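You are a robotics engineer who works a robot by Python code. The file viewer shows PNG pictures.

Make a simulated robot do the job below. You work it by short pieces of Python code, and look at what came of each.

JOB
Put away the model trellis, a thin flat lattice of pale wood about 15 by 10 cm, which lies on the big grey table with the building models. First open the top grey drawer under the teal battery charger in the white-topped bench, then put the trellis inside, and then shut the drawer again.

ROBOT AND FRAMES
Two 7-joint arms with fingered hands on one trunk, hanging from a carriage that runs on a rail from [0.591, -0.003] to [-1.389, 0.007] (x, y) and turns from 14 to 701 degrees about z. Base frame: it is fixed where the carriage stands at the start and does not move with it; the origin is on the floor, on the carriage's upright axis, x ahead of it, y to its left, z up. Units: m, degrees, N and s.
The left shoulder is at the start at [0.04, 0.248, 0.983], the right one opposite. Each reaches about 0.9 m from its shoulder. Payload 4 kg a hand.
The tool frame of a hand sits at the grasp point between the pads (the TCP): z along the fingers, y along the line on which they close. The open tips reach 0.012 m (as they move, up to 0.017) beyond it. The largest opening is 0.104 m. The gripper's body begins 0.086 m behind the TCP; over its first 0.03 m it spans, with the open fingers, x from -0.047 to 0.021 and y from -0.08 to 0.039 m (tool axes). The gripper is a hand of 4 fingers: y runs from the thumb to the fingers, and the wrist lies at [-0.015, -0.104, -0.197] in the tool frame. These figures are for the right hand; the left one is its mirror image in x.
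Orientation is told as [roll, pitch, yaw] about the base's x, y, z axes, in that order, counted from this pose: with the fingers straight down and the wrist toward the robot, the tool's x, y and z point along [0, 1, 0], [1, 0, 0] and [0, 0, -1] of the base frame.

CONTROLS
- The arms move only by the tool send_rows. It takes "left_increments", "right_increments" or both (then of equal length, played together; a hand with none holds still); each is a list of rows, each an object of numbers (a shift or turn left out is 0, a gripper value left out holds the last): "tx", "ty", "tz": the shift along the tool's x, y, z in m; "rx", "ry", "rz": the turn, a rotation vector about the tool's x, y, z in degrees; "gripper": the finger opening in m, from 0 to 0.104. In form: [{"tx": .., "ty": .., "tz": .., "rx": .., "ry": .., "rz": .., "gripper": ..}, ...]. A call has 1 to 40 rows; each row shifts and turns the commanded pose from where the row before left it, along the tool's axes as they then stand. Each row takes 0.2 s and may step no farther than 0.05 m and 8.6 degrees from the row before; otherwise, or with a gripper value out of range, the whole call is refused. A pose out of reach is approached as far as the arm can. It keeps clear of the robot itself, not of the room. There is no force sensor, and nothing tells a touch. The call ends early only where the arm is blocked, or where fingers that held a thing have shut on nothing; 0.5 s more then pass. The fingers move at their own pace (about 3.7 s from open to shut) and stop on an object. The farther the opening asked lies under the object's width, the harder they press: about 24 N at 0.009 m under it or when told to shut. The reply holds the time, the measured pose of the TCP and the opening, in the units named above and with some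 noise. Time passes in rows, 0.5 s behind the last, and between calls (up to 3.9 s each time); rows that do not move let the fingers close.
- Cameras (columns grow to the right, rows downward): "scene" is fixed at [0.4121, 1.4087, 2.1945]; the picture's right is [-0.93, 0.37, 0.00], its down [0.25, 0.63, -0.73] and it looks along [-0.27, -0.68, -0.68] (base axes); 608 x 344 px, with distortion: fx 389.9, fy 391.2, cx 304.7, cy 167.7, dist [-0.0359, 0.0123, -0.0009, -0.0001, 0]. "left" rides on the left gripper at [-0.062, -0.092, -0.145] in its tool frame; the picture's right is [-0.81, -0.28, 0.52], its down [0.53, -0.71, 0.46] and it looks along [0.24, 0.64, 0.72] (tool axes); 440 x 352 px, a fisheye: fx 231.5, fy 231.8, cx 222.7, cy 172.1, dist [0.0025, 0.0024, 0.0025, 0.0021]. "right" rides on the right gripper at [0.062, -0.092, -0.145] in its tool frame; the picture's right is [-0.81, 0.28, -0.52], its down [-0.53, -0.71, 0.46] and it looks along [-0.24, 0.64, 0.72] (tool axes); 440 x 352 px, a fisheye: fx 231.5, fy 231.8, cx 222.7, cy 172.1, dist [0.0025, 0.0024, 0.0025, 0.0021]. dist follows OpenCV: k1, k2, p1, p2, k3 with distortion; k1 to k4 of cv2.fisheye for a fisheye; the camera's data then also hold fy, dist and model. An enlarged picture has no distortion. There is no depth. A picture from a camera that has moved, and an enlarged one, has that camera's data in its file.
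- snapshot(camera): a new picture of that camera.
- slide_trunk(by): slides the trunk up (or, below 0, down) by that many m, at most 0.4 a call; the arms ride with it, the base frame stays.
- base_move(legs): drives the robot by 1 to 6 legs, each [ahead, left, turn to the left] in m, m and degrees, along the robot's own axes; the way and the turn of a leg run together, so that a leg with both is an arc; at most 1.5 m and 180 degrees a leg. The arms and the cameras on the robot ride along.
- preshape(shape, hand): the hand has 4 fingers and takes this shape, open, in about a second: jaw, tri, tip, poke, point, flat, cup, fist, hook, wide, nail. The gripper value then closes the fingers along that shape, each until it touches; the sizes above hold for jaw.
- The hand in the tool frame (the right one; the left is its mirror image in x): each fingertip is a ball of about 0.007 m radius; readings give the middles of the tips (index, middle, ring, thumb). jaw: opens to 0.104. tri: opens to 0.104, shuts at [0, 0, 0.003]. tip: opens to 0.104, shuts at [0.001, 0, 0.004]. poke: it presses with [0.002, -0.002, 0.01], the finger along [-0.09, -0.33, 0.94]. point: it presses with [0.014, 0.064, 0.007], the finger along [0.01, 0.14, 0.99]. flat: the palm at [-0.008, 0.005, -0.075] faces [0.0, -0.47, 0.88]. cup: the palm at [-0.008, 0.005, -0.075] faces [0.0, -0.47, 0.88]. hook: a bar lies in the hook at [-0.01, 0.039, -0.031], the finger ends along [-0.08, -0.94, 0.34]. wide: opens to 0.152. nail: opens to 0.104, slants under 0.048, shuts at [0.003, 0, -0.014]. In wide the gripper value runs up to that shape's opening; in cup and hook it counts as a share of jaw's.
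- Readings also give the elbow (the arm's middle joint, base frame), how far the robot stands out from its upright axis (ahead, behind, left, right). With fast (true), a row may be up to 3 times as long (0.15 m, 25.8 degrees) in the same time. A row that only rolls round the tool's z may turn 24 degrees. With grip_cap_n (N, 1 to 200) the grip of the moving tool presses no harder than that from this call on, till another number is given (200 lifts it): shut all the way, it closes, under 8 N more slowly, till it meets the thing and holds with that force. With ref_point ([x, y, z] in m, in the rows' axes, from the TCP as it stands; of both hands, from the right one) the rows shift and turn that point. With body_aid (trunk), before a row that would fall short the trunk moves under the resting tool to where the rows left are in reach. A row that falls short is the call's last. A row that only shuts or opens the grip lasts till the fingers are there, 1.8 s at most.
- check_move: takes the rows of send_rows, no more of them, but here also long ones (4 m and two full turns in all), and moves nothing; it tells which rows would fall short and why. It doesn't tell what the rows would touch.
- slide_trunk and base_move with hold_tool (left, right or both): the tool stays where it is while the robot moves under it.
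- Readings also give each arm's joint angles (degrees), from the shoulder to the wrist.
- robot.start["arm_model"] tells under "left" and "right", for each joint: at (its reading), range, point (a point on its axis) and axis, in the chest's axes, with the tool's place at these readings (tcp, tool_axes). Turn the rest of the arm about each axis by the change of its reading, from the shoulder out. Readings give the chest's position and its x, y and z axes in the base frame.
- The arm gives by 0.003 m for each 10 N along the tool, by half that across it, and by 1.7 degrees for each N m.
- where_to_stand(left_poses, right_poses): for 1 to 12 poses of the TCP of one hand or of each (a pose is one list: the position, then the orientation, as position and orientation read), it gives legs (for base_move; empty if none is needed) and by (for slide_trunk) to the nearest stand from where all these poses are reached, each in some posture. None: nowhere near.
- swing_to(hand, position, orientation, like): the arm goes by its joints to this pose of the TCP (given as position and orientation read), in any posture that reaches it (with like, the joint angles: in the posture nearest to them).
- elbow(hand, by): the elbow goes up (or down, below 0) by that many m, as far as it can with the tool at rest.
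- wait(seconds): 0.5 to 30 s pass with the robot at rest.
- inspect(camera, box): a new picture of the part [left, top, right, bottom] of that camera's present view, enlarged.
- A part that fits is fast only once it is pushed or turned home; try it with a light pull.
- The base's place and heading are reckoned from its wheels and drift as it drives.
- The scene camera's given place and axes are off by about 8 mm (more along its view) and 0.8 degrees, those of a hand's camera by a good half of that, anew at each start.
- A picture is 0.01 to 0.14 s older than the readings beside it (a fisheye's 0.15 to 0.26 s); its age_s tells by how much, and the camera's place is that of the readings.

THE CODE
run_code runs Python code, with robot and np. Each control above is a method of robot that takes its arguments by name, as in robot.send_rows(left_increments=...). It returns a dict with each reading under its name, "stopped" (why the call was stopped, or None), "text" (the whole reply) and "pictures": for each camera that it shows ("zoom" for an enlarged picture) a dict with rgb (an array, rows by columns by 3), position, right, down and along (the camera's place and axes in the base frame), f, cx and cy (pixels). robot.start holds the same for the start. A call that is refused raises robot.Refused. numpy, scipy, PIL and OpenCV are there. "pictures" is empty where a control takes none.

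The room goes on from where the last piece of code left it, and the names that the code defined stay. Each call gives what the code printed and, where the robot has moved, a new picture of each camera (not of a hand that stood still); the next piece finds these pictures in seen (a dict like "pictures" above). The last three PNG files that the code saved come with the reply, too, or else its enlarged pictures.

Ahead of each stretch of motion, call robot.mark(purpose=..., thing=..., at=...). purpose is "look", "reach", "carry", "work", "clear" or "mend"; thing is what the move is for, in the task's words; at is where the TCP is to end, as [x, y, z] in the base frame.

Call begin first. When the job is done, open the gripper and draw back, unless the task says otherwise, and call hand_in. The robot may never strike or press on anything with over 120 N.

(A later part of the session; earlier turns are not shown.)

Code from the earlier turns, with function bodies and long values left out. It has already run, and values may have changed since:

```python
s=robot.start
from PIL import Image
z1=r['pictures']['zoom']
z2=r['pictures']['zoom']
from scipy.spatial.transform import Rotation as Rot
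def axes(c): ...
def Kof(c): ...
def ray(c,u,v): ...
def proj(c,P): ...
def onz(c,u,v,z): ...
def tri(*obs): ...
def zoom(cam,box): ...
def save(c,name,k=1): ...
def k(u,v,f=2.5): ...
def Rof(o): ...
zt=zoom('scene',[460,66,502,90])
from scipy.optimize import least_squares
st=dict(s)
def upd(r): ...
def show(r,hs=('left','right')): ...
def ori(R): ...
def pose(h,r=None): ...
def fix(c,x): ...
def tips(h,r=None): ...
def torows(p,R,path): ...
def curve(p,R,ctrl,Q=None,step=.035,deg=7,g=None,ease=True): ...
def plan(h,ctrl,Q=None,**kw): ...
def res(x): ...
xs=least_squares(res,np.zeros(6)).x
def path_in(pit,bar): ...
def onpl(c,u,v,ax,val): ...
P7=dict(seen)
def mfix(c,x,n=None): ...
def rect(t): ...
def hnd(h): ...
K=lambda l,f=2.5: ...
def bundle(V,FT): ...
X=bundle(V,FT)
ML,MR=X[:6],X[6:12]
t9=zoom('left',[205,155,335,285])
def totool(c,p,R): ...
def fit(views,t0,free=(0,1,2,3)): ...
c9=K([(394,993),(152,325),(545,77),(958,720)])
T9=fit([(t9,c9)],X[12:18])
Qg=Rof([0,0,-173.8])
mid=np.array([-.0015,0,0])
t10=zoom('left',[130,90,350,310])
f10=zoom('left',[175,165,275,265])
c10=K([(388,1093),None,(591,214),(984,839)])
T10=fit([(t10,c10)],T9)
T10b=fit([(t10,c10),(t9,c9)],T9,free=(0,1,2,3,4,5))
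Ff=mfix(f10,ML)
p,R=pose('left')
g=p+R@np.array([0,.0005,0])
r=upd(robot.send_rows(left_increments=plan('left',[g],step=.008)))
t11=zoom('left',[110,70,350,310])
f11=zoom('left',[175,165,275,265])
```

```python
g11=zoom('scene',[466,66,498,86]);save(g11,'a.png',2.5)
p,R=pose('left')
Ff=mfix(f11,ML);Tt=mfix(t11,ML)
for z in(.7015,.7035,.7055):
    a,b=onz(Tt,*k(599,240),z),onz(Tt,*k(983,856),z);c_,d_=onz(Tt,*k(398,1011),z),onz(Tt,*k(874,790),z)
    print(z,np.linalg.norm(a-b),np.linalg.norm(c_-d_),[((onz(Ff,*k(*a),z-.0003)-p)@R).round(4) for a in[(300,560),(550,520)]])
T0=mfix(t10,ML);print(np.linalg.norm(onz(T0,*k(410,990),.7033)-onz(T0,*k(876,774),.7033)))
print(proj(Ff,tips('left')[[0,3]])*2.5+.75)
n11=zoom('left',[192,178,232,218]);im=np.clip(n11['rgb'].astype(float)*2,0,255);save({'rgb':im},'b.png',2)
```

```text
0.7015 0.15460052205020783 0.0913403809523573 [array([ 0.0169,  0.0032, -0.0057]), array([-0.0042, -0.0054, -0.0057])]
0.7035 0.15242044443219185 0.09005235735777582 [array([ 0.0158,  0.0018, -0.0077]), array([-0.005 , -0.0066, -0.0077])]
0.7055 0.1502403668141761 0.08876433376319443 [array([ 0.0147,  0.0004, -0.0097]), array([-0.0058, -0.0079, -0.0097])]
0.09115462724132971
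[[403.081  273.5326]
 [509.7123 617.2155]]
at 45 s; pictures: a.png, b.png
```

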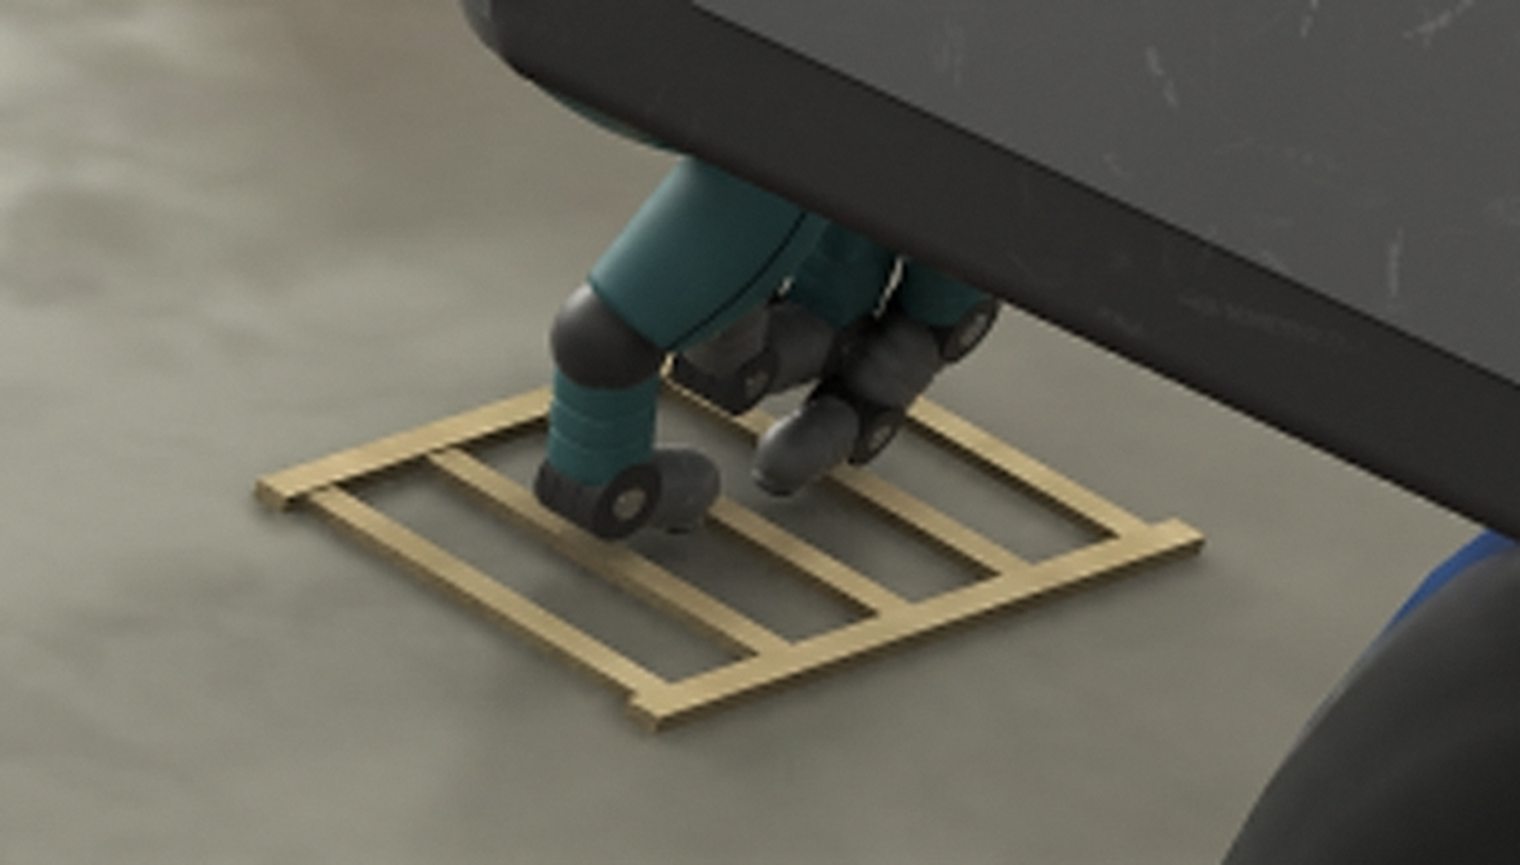

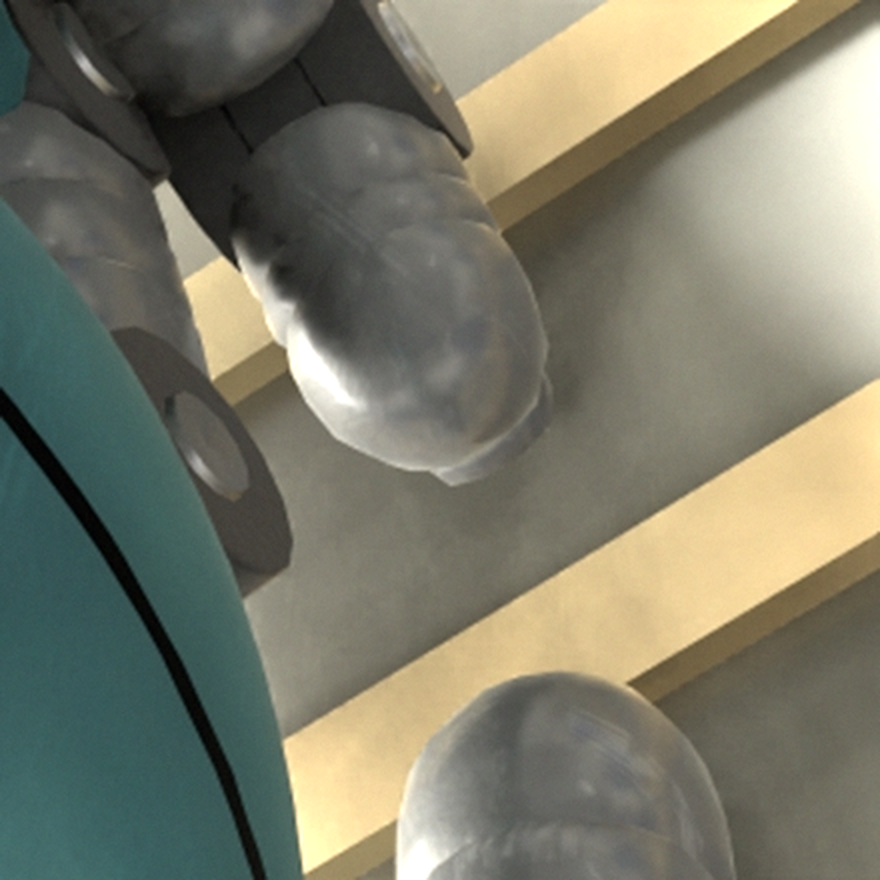

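```python
r=upd(robot.send_rows(left_increments=[{'gripper':0.0}],grip_cap_n=5));show(r,['left']);print(r['left_fingertips'],tips('left')[[0,3]])
g12=zoom('scene',[466,66,498,86]);save(g12,'a.png',2)
f12=zoom('left',[175,165,275,265]);save({'rgb':np.clip(f12['rgb']*1.5,0,255)},'b.png',2)
```

```text
stopped None t 47.0 base [-1.3805, 0.0061, -167.2] chest [-1.3811, 0.0073, 1.2828]
left [-1.8491, -0.5624, 0.6945] [0.2, -0.2, -173.7] 0.0014 [27.8, 42.4, -44.1, 52.7, 67.1, -26.1, -13.6] [-1.4517, -0.4725, 1.0668]
[[-0.0042, 0.0018, -0.0159], [0.0082, -0.0026, -0.0533], [0.0256, -0.0068, -0.0612], [-0.0024, -0.0101, -0.0169]] [[-1.8513 -0.5584  0.7104]
 [-1.8393 -0.5588  0.7114]]
at 47 s; pictures: scene, left, a.png, b.png
```

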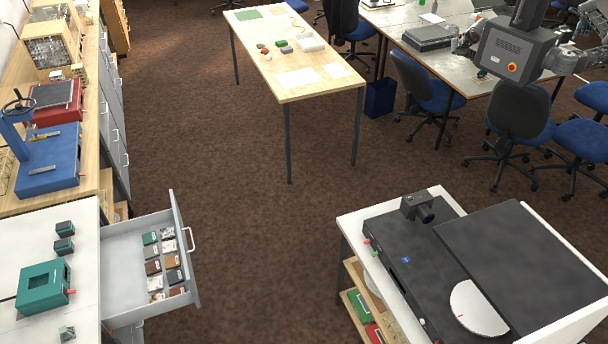

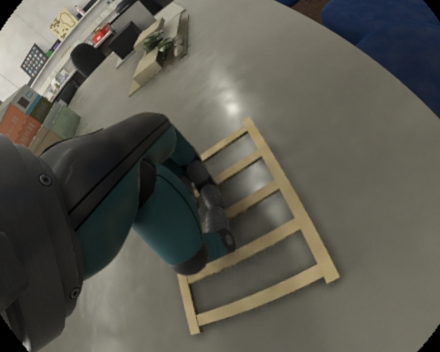

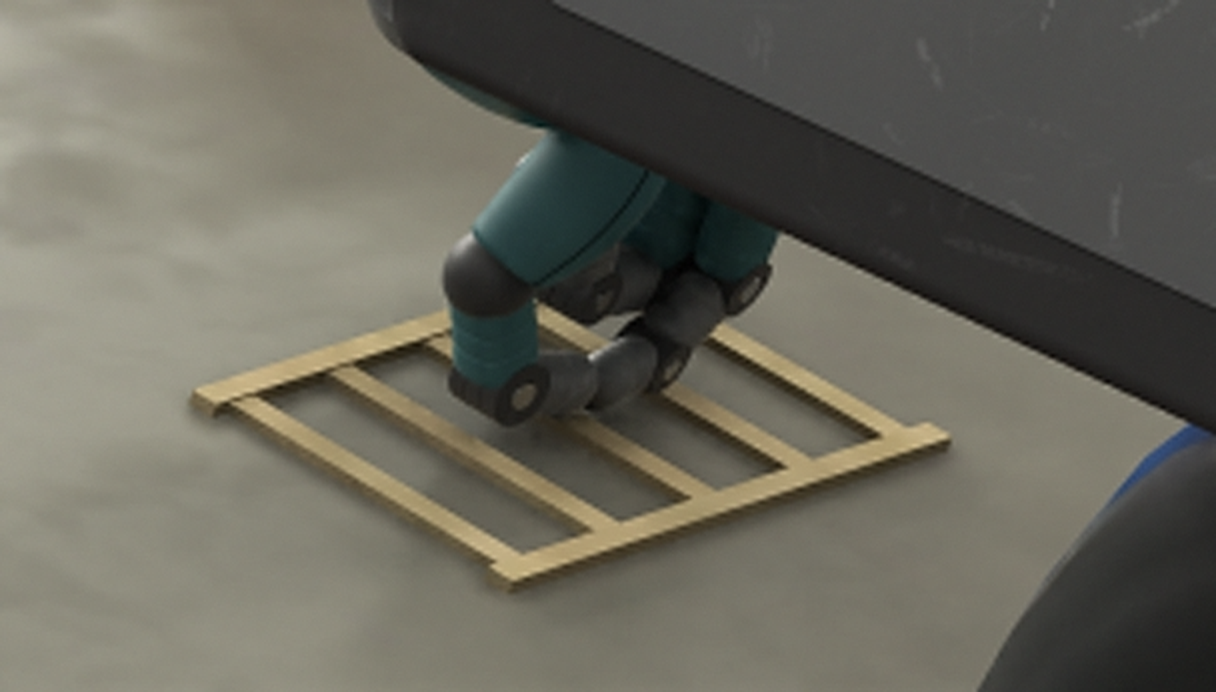

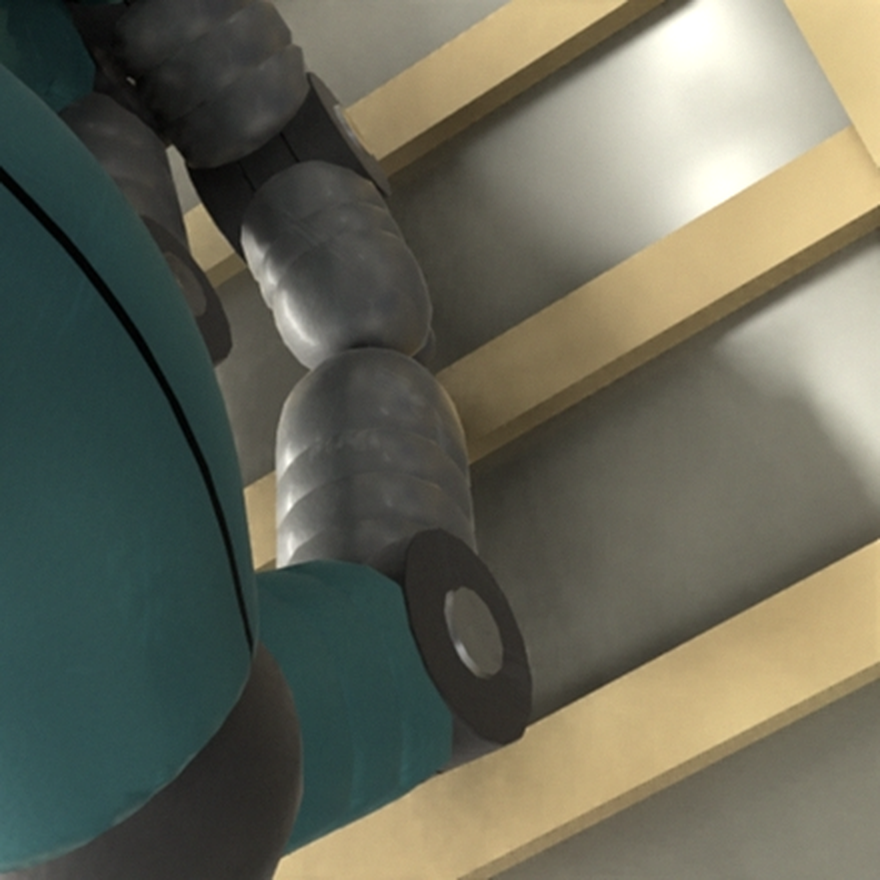

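```python
n12=zoom('left',[205,188,241,224]);save({'rgb':np.clip(n12['rgb']*2.,0,255)},'c.png',2);r12=dict(st)
r=upd(robot.send_rows(left_increments=[{'tz':-.004},{'tz':-.006},{'tz':-.008}]));show(r,['left']);print(r['left_fingertips'],tips('left')[[0,3]])
g13=zoom('scene',[466,66,498,86]);save(g13,'a.png',2)
f13=zoom('left',[175,165,275,265]);save({'rgb':np.clip(f13['rgb']*1.5,0,255)},'b.png',2)
```

```text
stopped None t 48.1 base [-1.3805, 0.0061, -167.2] chest [-1.3808, 0.0077, 1.2828]
left [-1.8469, -0.5622, 0.7103] [0.2, 0.2, -173.7] 0.0001 [26.9, 45.0, -43.8, 57.5, 64.0, -27.9, -8.8] [-1.4419, -0.4824, 1.0745]
[[-0.0042, 0.0031, -0.0137], [0.0089, -0.0021, -0.0569], [0.0251, -0.0051, -0.0646], [-0.0023, -0.0076, -0.0147]] [[-1.8505 -0.5583  0.724 ]
 [-1.8397 -0.559   0.725 ]]
at 48 s; pictures: scene, left, c.png, a.png, b.png
```

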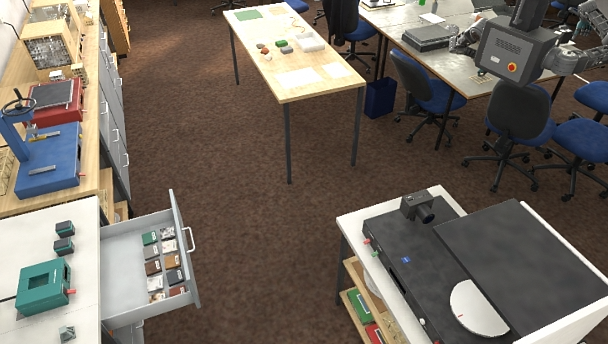

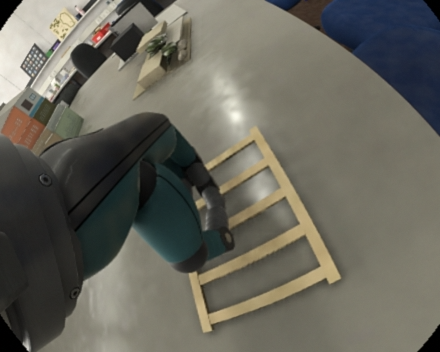

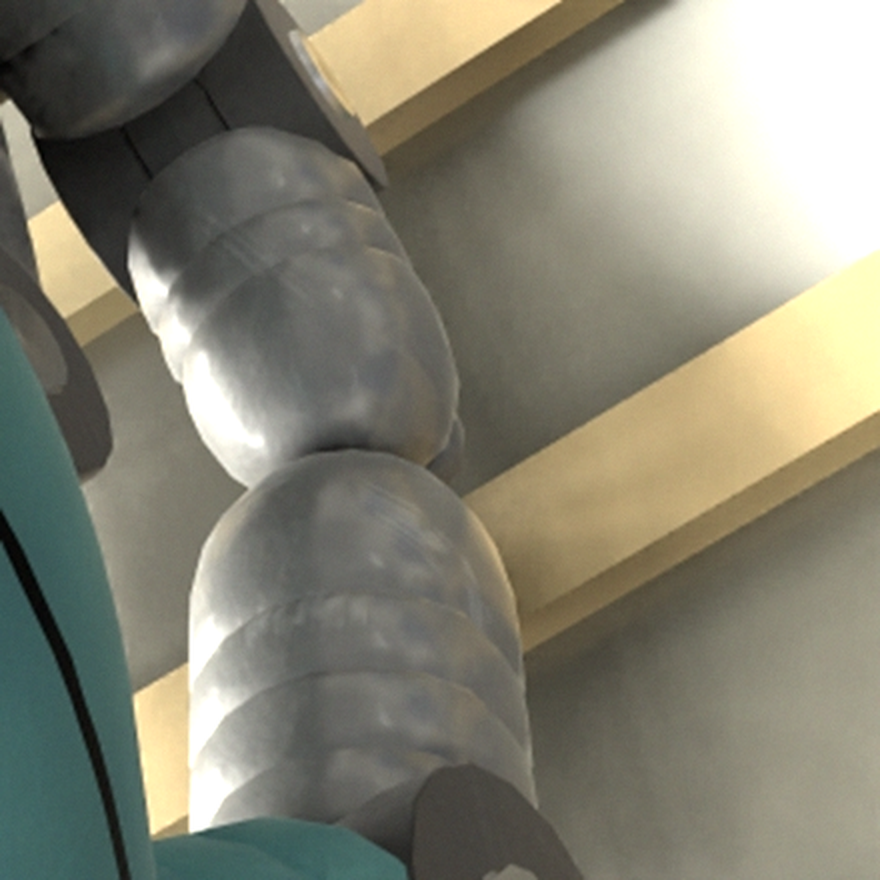

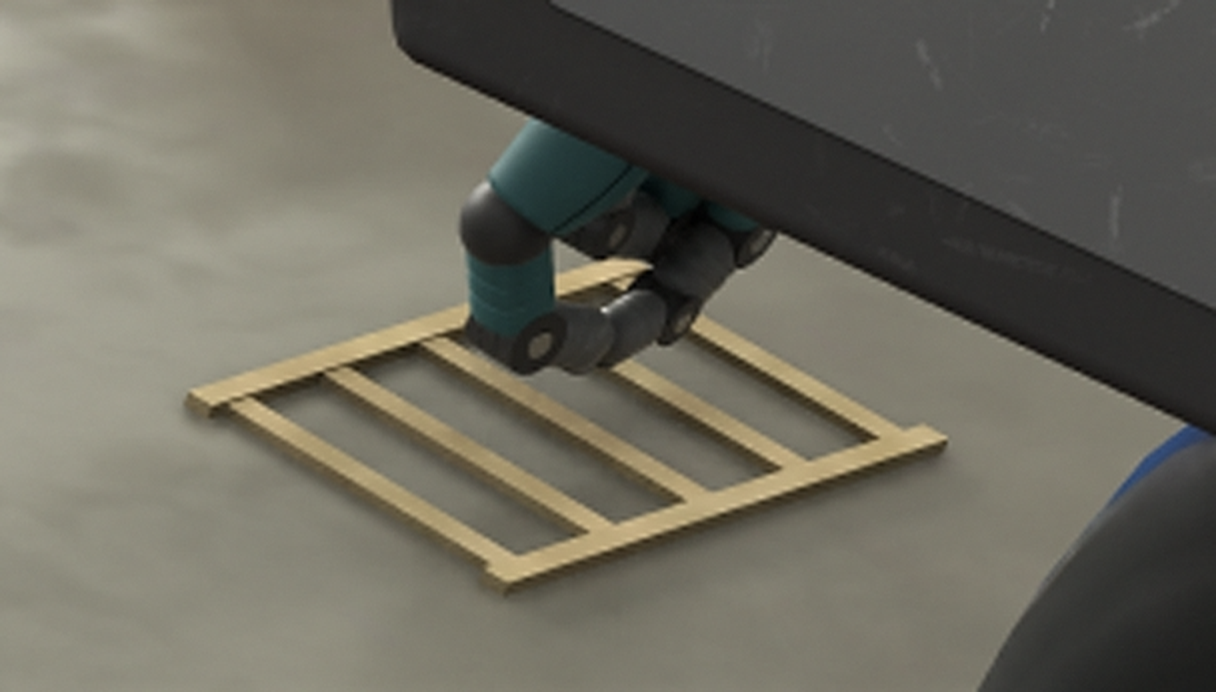

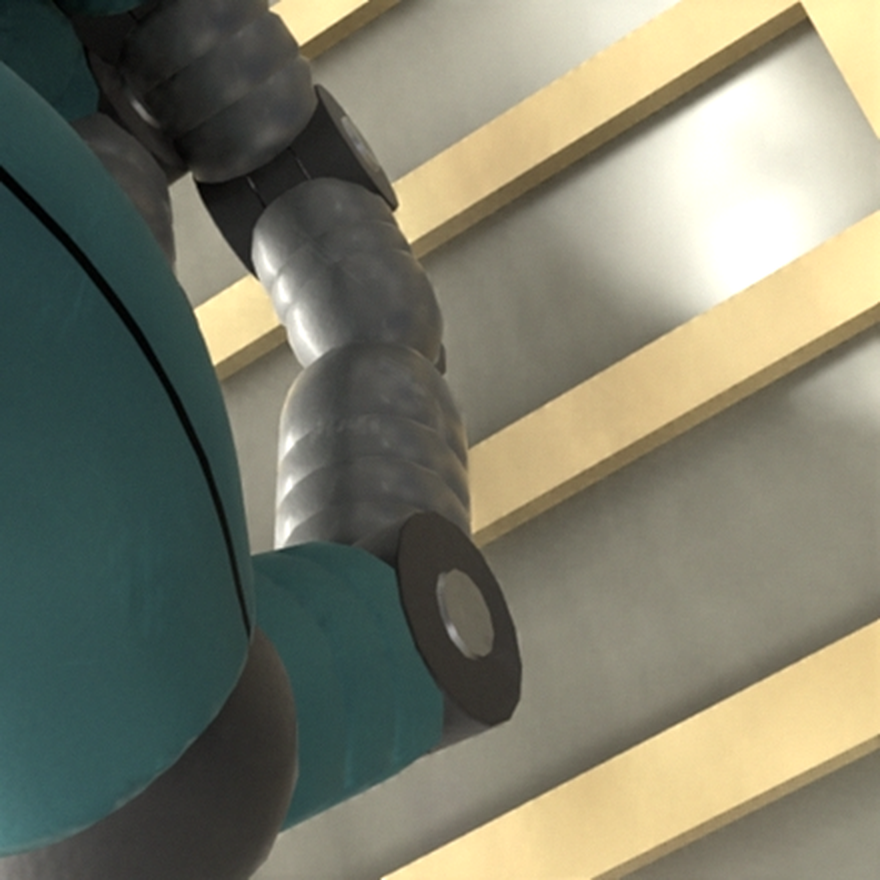

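```python
Lx,Wy=.1532,.1081
def loc(t):
    u=np.array([np.cos(t[3]),np.sin(t[3]),0]);return t[:3],np.array([u,np.cross([0,0,1],u),[0,0,1]]).T
# landmarks in trellis frame from the full view t9
o,Rt=loc(T9);M9=mfix(t9,ML)
lm=lambda a,dz=0:(onz(M9,*k(*a),T9[2]+dz)-o)@Rt
LM=np.array([lm((545,77)),lm((958,720)),lm((913,740)),lm((407,903)),lm((423,945)),lm((862,671)),lm((893,714)),lm((515,97))])
def reg(c,P,uv,t0,rot=True):
    o,Rt=loc(t0);c0=totool(c,o,Rt)
    def res(x): return np.r_[(proj(fix(c0,x),P)-uv).ravel()/.5,x[:3]/(.004 if rot else 1e-5),x[3:]/.1]
    so=least_squares(res,np.zeros(6),x_scale=.001);print(so.x,so.fun.round(1));return lambda cc:fix(totool(cc,o,Rt),so.x)
regL=reg(mfix(t11,ML),LM,np.array(K([(599,240),(983,856),(926,880),(398,1011),(408,1066),(874,790),(905,845),(574,260)])),T10)
o,Rt=loc(T10);RC=(rect(T10)-o)@Rt
regS=reg(fix(g11,xs),RC[[0,2,3]],np.array(K([(254,480),(1206,537),(657,716)])),T10,rot=False)
A,N,G=regL(mfix(f11,ML)),regL(mfix(n11,ML)),regS(fix(g11,xs))
print('thumb cap',tri((A,*k(637,882)),(G,*k(626,503))))
print('index cap',tri((A,*k(390,58)),(G,*k(880,434))))
print('index ball',tri((A,*k(395,277)),(G,*k(782,466))))
print('thumb ball',tri((A,*k(503,630)),(G,*k(684,486))))
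print('index nail',tri((N,*k(550,420,2)),(G,*k(786,494))))
for yv in(-.002,-.004,-.006):print('thumb nail',onpl(G,*k(680,531),1,yv),'index nail',onpl(G,*k(786,494),1,yv))
im=Image.fromarray(np.clip(g11['rgb']*1.7,0,255).astype('uint8')).crop((200,140,380,240)).resize((1440,800),Image.BICUBIC);im.save('a.png')
```

```text
[ 0.0023  0.0046 -0.0019 -0.0021 -0.0002  0.0019] [ 0.6  0.7  0.2  0.9  2.4 -1.6  0.4  2.1 -1.  -1.7 -3.1  0.9  0.3 -0.5
  0.4 -0.4  0.6  1.1 -0.5 -0.  -0.   0. ]
[ 0.      0.     -0.     -0.0423 -0.0341  0.0148] [ 0.2 -1.5  0.   1.4 -0.2  0.   0.   0.  -0.  -0.4 -0.3  0.1]
thumb cap (array([-0.0376, -0.0035,  0.0127]), [0.0, 0.0])
index cap (array([ 0.0335, -0.0042,  0.0105]), [0.0001, 0.0001])
index ball (array([0.0207, 0.0054, 0.0018]), [0.0005, 0.0005])
thumb ball (array([-0.0154,  0.0015,  0.0086]), [0.0006, 0.0006])
index nail (array([ 0.0125, -0.0017,  0.0011]), [0.0008, 0.0008])
thumb nail [-0.0158 -0.002   0.    ] index nail [ 0.0135 -0.002   0.0009]
thumb nail [-0.0186 -0.004   0.0017] index nail [ 0.0107 -0.004   0.0026]
thumb nail [-0.0214 -0.006   0.0035] index nail [ 0.0079 -0.006   0.0043]
at 48 s; pictures: a.png
```

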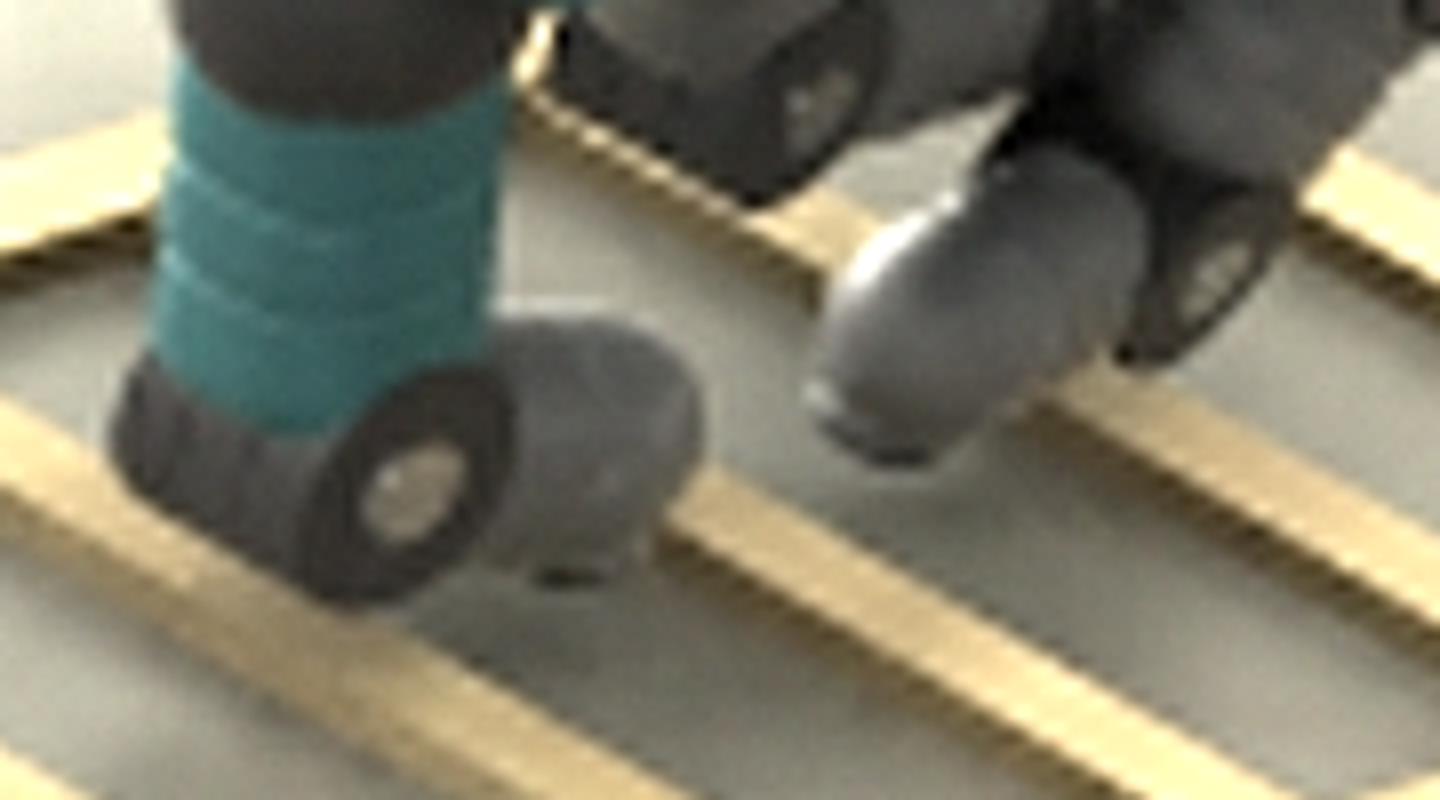

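```python
o7,R7=loc(X[12:18]);o,Rt=loc(T10)
A7=totool(mfix(P7['left'],ML),o7,R7)
for uv in[(356,279),(300,294),(220,307),(140,311),(245,21)]:
    q=onz(A7,*uv,-.004);print('left',q,o+Rt@q)
regZ=reg(fix(zt,xs),RC,np.array(K([(258,328),(666,198),(964,371),(557,505)],2)),T10,rot=False);Z=regZ(fix(z1,xs))
for uv in[(194,281),(100,208),(0,131),(305,255),(607,180)]:
    q=onz(Z,*uv,-.004);print('scene',q,o+Rt@q)
t13=zoom('left',[110,80,360,330]);save(t13,'a.png',2.5);print(proj(mfix(t13,ML),rect(T10))*2.5+.75)
save(P7['left'],'b.png',2.5)
AM=s['arm_model']['left']
def fk(q):
    R=np.eye(3);t=np.zeros(3);pts=[]
    for a,pt,q0,qi in zip(AM['axis'],AM['point'],AM['at'],q):
        a=np.array(a)/np.linalg.norm(a);pt=np.array(pt);pts.append(R@pt+t)
        Ri=Rot.from_rotvec(a*np.radians(qi-q0)).as_matrix();t=t+R@(pt-Ri@pt);R=R@Ri
    return R@AM['tcp']+t,R@np.array(AM['tool_axes']).T,np.array(pts)
def chest(r=None):
    r=r or st;return np.array(r['chest position']),np.array(r['chest axes']).T
rg=np.array(AM['range'])
def ik(P,Q,q0,ch=None,w=.0003):
    c,Cx=ch or chest();q0=np.clip(q0,rg[:,0]+4,rg[:,1]-4)
    def res(q):
        p,R,_=fk(q);return np.r_[(c+Cx@p-P)*10,Rot.from_matrix((Cx@R).T@Q).as_rotvec()*2,(q-q0)*w]
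    so=least_squares(res,q0,bounds=(rg[:,0]+3,rg[:,1]-3));return so.x,np.linalg.norm(so.fun[:6]),fk(so.x)[2]@Cx.T+c
def flip(yaw,th):
    y,t=np.radians([yaw,th]);f=np.array([np.cos(y),np.sin(y),0]);dn=np.array([0,0,-1.])
    z=f*np.cos(t)+dn*np.sin(t);yy=dn*np.cos(t)-f*np.sin(t);return np.array([np.cross(yy,z),yy,z]).T
q=np.array(st['left_joint angles'])
q1,e,pts=ik(np.array([-1.60,-.535,.693]),Qg,q);print(q1,e,pts[[3,5]])
for yaw in(186,200,215):
  for d in(-160,160):
    q2,e,pts=ik(np.array([-1.535,-.53,.70]),flip(yaw,0),q1+[0,0,0,0,0,0,d]);print(yaw,q2.round(),round(e,4),pts[3],pts[5])
```

```text
left [-0.2835 -0.149  -0.004 ] [-1.5796 -0.3827  0.6993]
left [-0.268  -0.0237 -0.004 ] [-1.5823 -0.5089  0.6993]
left [-0.244  0.182 -0.004] [-1.5854 -0.716   0.6993]
left [-0.2113  0.4939 -0.004 ] [-1.5865 -1.0296  0.6993]
left [ 1.1443 -0.297  -0.004 ] [-3.015  -0.3795  0.6993]
[-0.      0.      0.     -0.0401 -0.0328  0.0144] [ 0.2 -1.5 -3.4  2.6  2.4  0.5  0.7 -1.5 -0.   0.   0.  -0.4 -0.3  0.1]
scene [-0.2895 -0.1522 -0.004 ] [-1.5739 -0.379   0.6993]
scene [-0.2607  0.0764 -0.004 ] [-1.5795 -0.6093  0.6993]
scene [-0.2277  0.3481 -0.004 ] [-1.5849 -0.8829  0.6993]
scene [-0.0844 -0.1757 -0.004 ] [-1.7804 -0.3762  0.6993]
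scene [ 0.5292 -0.2355 -0.004 ] [-2.3968 -0.3786  0.6993]
[[391.3185 968.1557]
 [303.2745 402.4506]
 [578.1475 212.5111]
 [905.8869 749.7084]]
[ 19.8848  79.5258 -82.8346  93.4808 133.8062  13.6283 -52.0087] 0.002113602813561086 [[-1.3273 -0.5564  1.2003]
 [-1.4944 -0.5388  0.8901]]
186 [ -48.   46.   -6.   85.   30.   19. -169.] 0.0012 [-1.1682 -0.4347  1.1064] [-1.3404 -0.4946  0.8044]
186 [  7.  72. -93.  85.  95.  49. 164.] 0.0005 [-1.3103 -0.5375  1.1533] [-1.3405 -0.4944  0.8044]
200 [ -48.   27.    7.   90.   21.    7. -169.] 0.001 [-1.1427 -0.3455  1.0668] [-1.3548 -0.4486  0.8044]
200 [  2.  70. -87.  90. 113.  53. 154.] 0.0004 [-1.3044 -0.5318  1.1435] [-1.3549 -0.4484  0.8044]
215 [  39.   54. -144.   81.  129.   75. -169.] 0.7089 [-1.4147 -0.5149  1.1098] [-1.3492 -0.4528  0.7687]
215 [ -0.  67. -82.  94. 129.  60. 147.] 0.0002 [-1.3037 -0.5232  1.1273] [-1.3821 -0.4046  0.8044]
at 48 s; pictures: a.png, b.png
```

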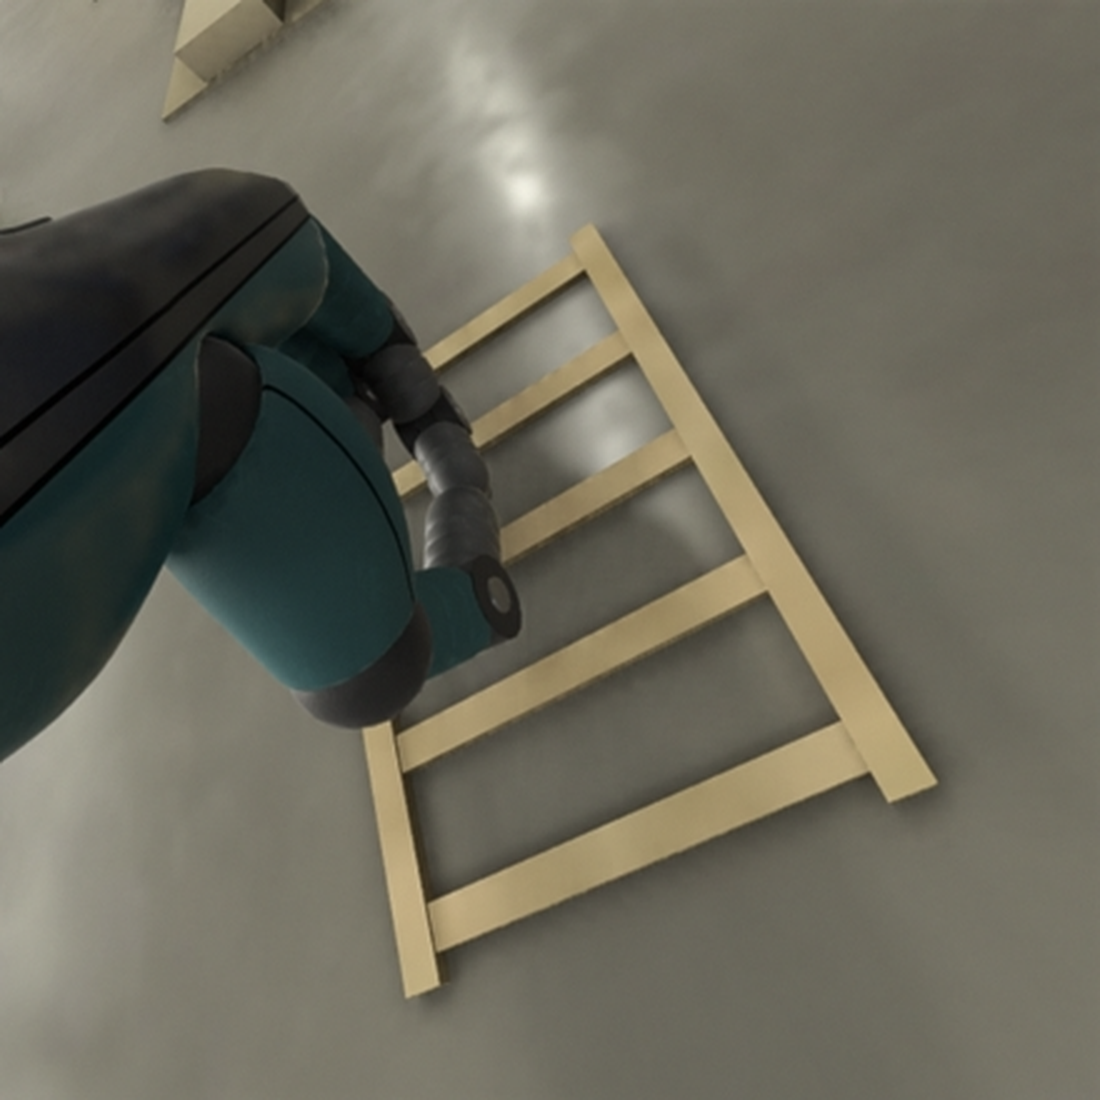

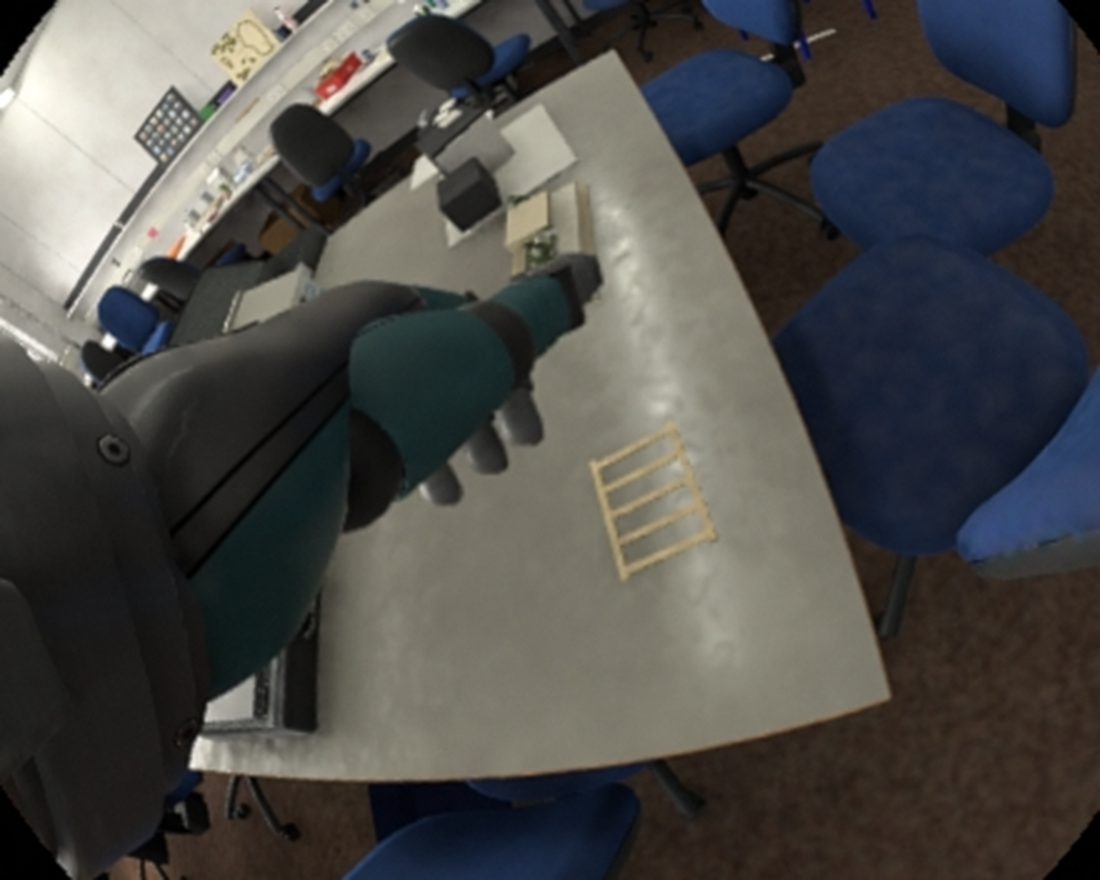

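```python
Z2=regZ(fix(z2,xs))
def toW(c):
    c=dict(c);c['position']=o+Rt@c['position'];c['right'],c['down'],c['along']=(Rt@axes(c)).T;return c
Z2w,A7w=toW(Z2),toW(A7)
for z in(.6,.7,.8,.9):print(z,[onz(A7w,*k(*a),z)[:2] for a in[(634,792),(610,860),(450,808)]])
for x in(-1.52,-1.47,-1.42):print(x,[onpl(Z2w,*a,0,x) for a in[(283,160),(270,122),(245,100),(215,87)]])
print('leg',onz(Z2w,289,259,0),onz(Z2w,317,158,.6))
rng=np.random.default_rng(0)
def sols(P,Q,ch=None,n=40):
    out=[]
    for i in range(n):
        q,e,pts=ik(np.array(P),Q,rng.uniform(rg[:,0],rg[:,1]),ch,w=.00003)
        if e<.003: out.append((q,pts))
    for q,pts in sorted(out,key=lambda a:(np.sign(a[0][5]),a[0][2])):print('  ',q.round(),pts[3].round(2))
print('table');sols([-1.545,-.46,.70],flip(186,0),n=25)
print('drawer');sols([.79,.2,.67],flip(0,20),(np.array([.38,0,1.283]),np.eye(3)),n=25)
```

```text
0.6 [array([-1.5493, -0.673 ]), array([-1.4711, -0.7131]), array([-1.5464, -0.9428])]
0.7 [array([-1.5505, -0.6275]), array([-1.4848, -0.6611]), array([-1.5481, -0.8542])]
0.8 [array([-1.5518, -0.5819]), array([-1.4985, -0.6092]), array([-1.5498, -0.7655])]
0.9 [array([-1.553 , -0.5363]), array([-1.5123, -0.5572]), array([-1.5515, -0.6769])]
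-1.52 [array([-1.52  , -0.6926,  0.5794]), array([-1.52  , -0.84  ,  0.7023]), array([-1.52  , -1.0545,  0.7159]), array([-1.52  , -1.3195,  0.6686])]
-1.47 [array([-1.47  , -0.6383,  0.6207]), array([-1.47  , -0.782 ,  0.7405]), array([-1.47  , -0.991 ,  0.7538]), array([-1.47  , -1.2492,  0.7077])]
-1.42 [array([-1.42  , -0.584 ,  0.6621]), array([-1.42  , -0.724 ,  0.7788]), array([-1.42  , -0.9275,  0.7917]), array([-1.42  , -1.179 ,  0.7468])]
leg [-1.654  -0.6125  0.    ] [-1.6525 -0.6216  0.6   ]
table
   [  44.   60. -144.   93.  -62.  -68.  -23.] [-1.41 -0.53  1.14]
   [  5.  69. -92.  93. -77. -52. -30.] [-1.31 -0.53  1.14]
   [-14.  68. -68.  93. -83. -45. -32.] [-1.27 -0.52  1.14]
   [-30.  64. -47.  93. -89. -38. -32.] [-1.24 -0.5   1.13]
   [-50.  27.   5.  93. 161. -12.  42.] [-1.14 -0.34  1.07]
   [-49.  23.   8.  93. 142. -13.  57.] [-1.14 -0.32  1.07]
   [ 30. -20. 125.  93.  26. -94.  48.] [-1.52 -0.19  1.  ]
   [ 30. -20. 125.  93.  26. -94.  48.] [-1.52 -0.19  1.  ]
   [ 44.  -7. 144.  93.   7. -99.  31.] [-1.57 -0.27  1.03]
   [ 44.  -7. 144.  93.   7. -99.  31.] [-1.57 -0.27  1.03]
   [-49.  39.  -7.  93.  45.  15. 169.] [-1.15 -0.4   1.09]
   [ -50.   31.    0.   93.    7.   11. -161.] [-1.14 -0.37  1.08]
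   [ -50.   26.    5.   93.  -24.   12. -134.] [-1.14 -0.34  1.07]
   [-43.   2.  26.  93. -83.  31. -97.] [-1.16 -0.22  1.03]
   [-38.  -6.  35.  93. -93.  40. -97.] [-1.19 -0.19  1.01]
   [167. 112. 110.  93.  98.  45. 148.] [-1.28 -0.52  1.14]
   [165. 112. 114.  93.  97.  45. 148.] [-1.27 -0.52  1.14]
   [  30.  -20.  125.   93. -154.   94. -132.] [-1.52 -0.19  1.  ]
   [  30.  -20.  125.   93. -154.   94. -132.] [-1.52 -0.19  1.  ]
drawer
   [  65.   26. -144.   95.    1.  -55.  -44.] [0.68 0.37 1.13]
   [ 23.  42. -86.  95.  -9. -52. -87.] [0.52 0.44 1.04]
   [ -14.   23.  -33.   95.  -14.  -45. -132.] [0.37 0.36 0.98]
   [-23. -20.   8.  95.  -7. -37. 165.] [0.33 0.14 0.99]
   [-23. -20.   8.  95.  -7. -37. 165.] [0.33 0.14 0.99]
at 48 s; pictures: none, as the robot has not moved
```

```python
T13=fit([(t13,K([(405,996),None,(593,222),(937,781)]))],T10)
p,R=pose('left');a=np.array([p[0]+.003,p[1],.693]);b=np.array([-1.613,-.513,.693]);m=a+(b-a)*.25
print(robot.check_move(left_increments=torows(p,R,curve(p,R,[a],step=.008)+curve(a,R,[b],step=.02)))['text'])
robot.mark(purpose='mend',thing='model trellis',at=list(map(float,b)))
r=upd(robot.send_rows(left_increments=torows(p,R,curve(p,R,[a],step=.008)+curve(a,R,[m],step=.016))));show(r,['left']);print(r['left_fingertips'],m)
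g14=zoom('scene',[450,62,500,98]);save(g14,'a.png',2)
```

```text
[-1.8416 -0.5573  0.7022 -3.0445  0.1532  0.1081] -174.43959423426884 [ 0.2 -0.1 -0.2 -0.3 -0.1  0.2]
every row is in reach
left fingertips at the last pose, as now bent (base frame): [[-1.617, -0.51, 0.706], [-1.611, -0.521, 0.749], [-1.606, -0.538, 0.756], [-1.606, -0.511, 0.707]]
stopped None t 50.2 base [-1.3805, 0.0061, -167.2] chest [-1.3799, 0.0053, 1.2824]
left [-1.791, -0.5517, 0.6968] [0.1, -0.4, -173.6] 0.0001 [16.7, 51.9, -43.2, 68.8, 58.3, -22.8, 1.5] [-1.3914, -0.4971, 1.0813]
[[-0.0035, 0.0029, -0.0153], [0.0078, -0.0029, -0.0568], [0.0251, -0.0051, -0.0646], [-0.0016, -0.0076, -0.0159]] [-1.7862 -0.5499  0.693 ]
at 50 s; pictures: scene, left, a.png
```

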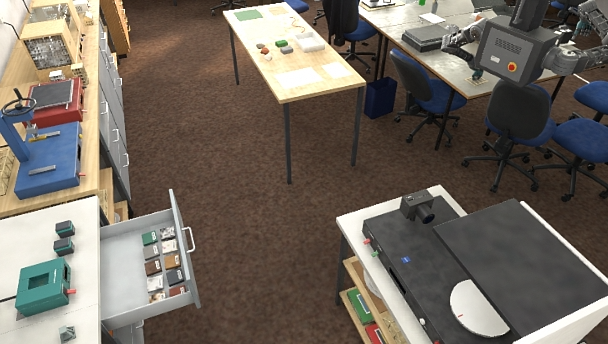

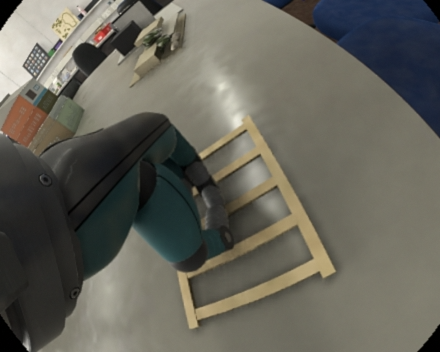

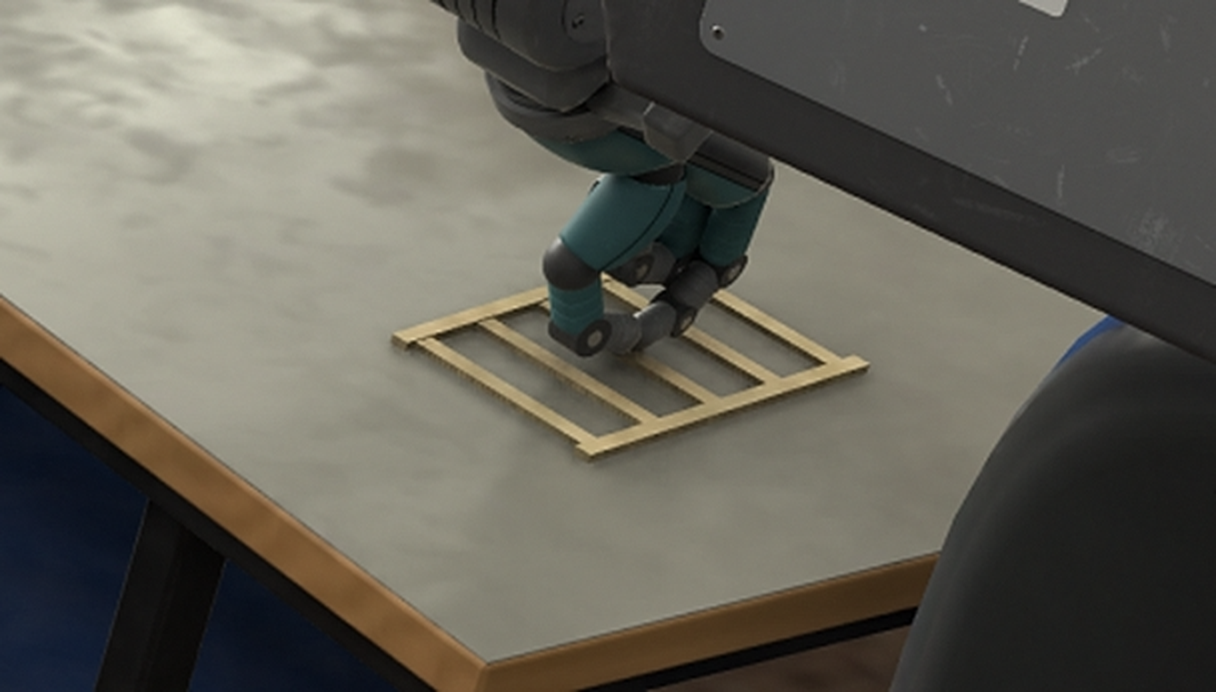

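```python
b=np.array([-1.607,-.513,.693]);robot.mark(purpose='work',thing='model trellis',at=list(map(float,b)))
r=upd(robot.send_rows(left_increments=torows(m,R,curve(m,R,[b],step=.02))));show(r,['left']);print(r['left_fingertips'])
g15=zoom('scene',[435,68,485,104]);save(g15,'a.png',2)
t15=zoom('left',[110,70,360,320]);save(t15,'b.png',2.5)
```

```text
stopped None t 52.9 base [-1.3805, 0.0061, -167.2] chest [-1.3799, 0.0051, 1.2824]
left [-1.6102, -0.514, 0.6969] [0.0, -0.4, -173.6] 0.0001 [-30.9, 62.3, -14.7, 96.3, 28.2, -14.4, 30.9] [-1.2476, -0.5084, 1.1332]
[[-0.0035, 0.0029, -0.0153], [0.0078, -0.0029, -0.0568], [0.0251, -0.0051, -0.0646], [-0.0016, -0.0076, -0.0159]]
at 53 s; pictures: scene, left, a.png, b.png
```

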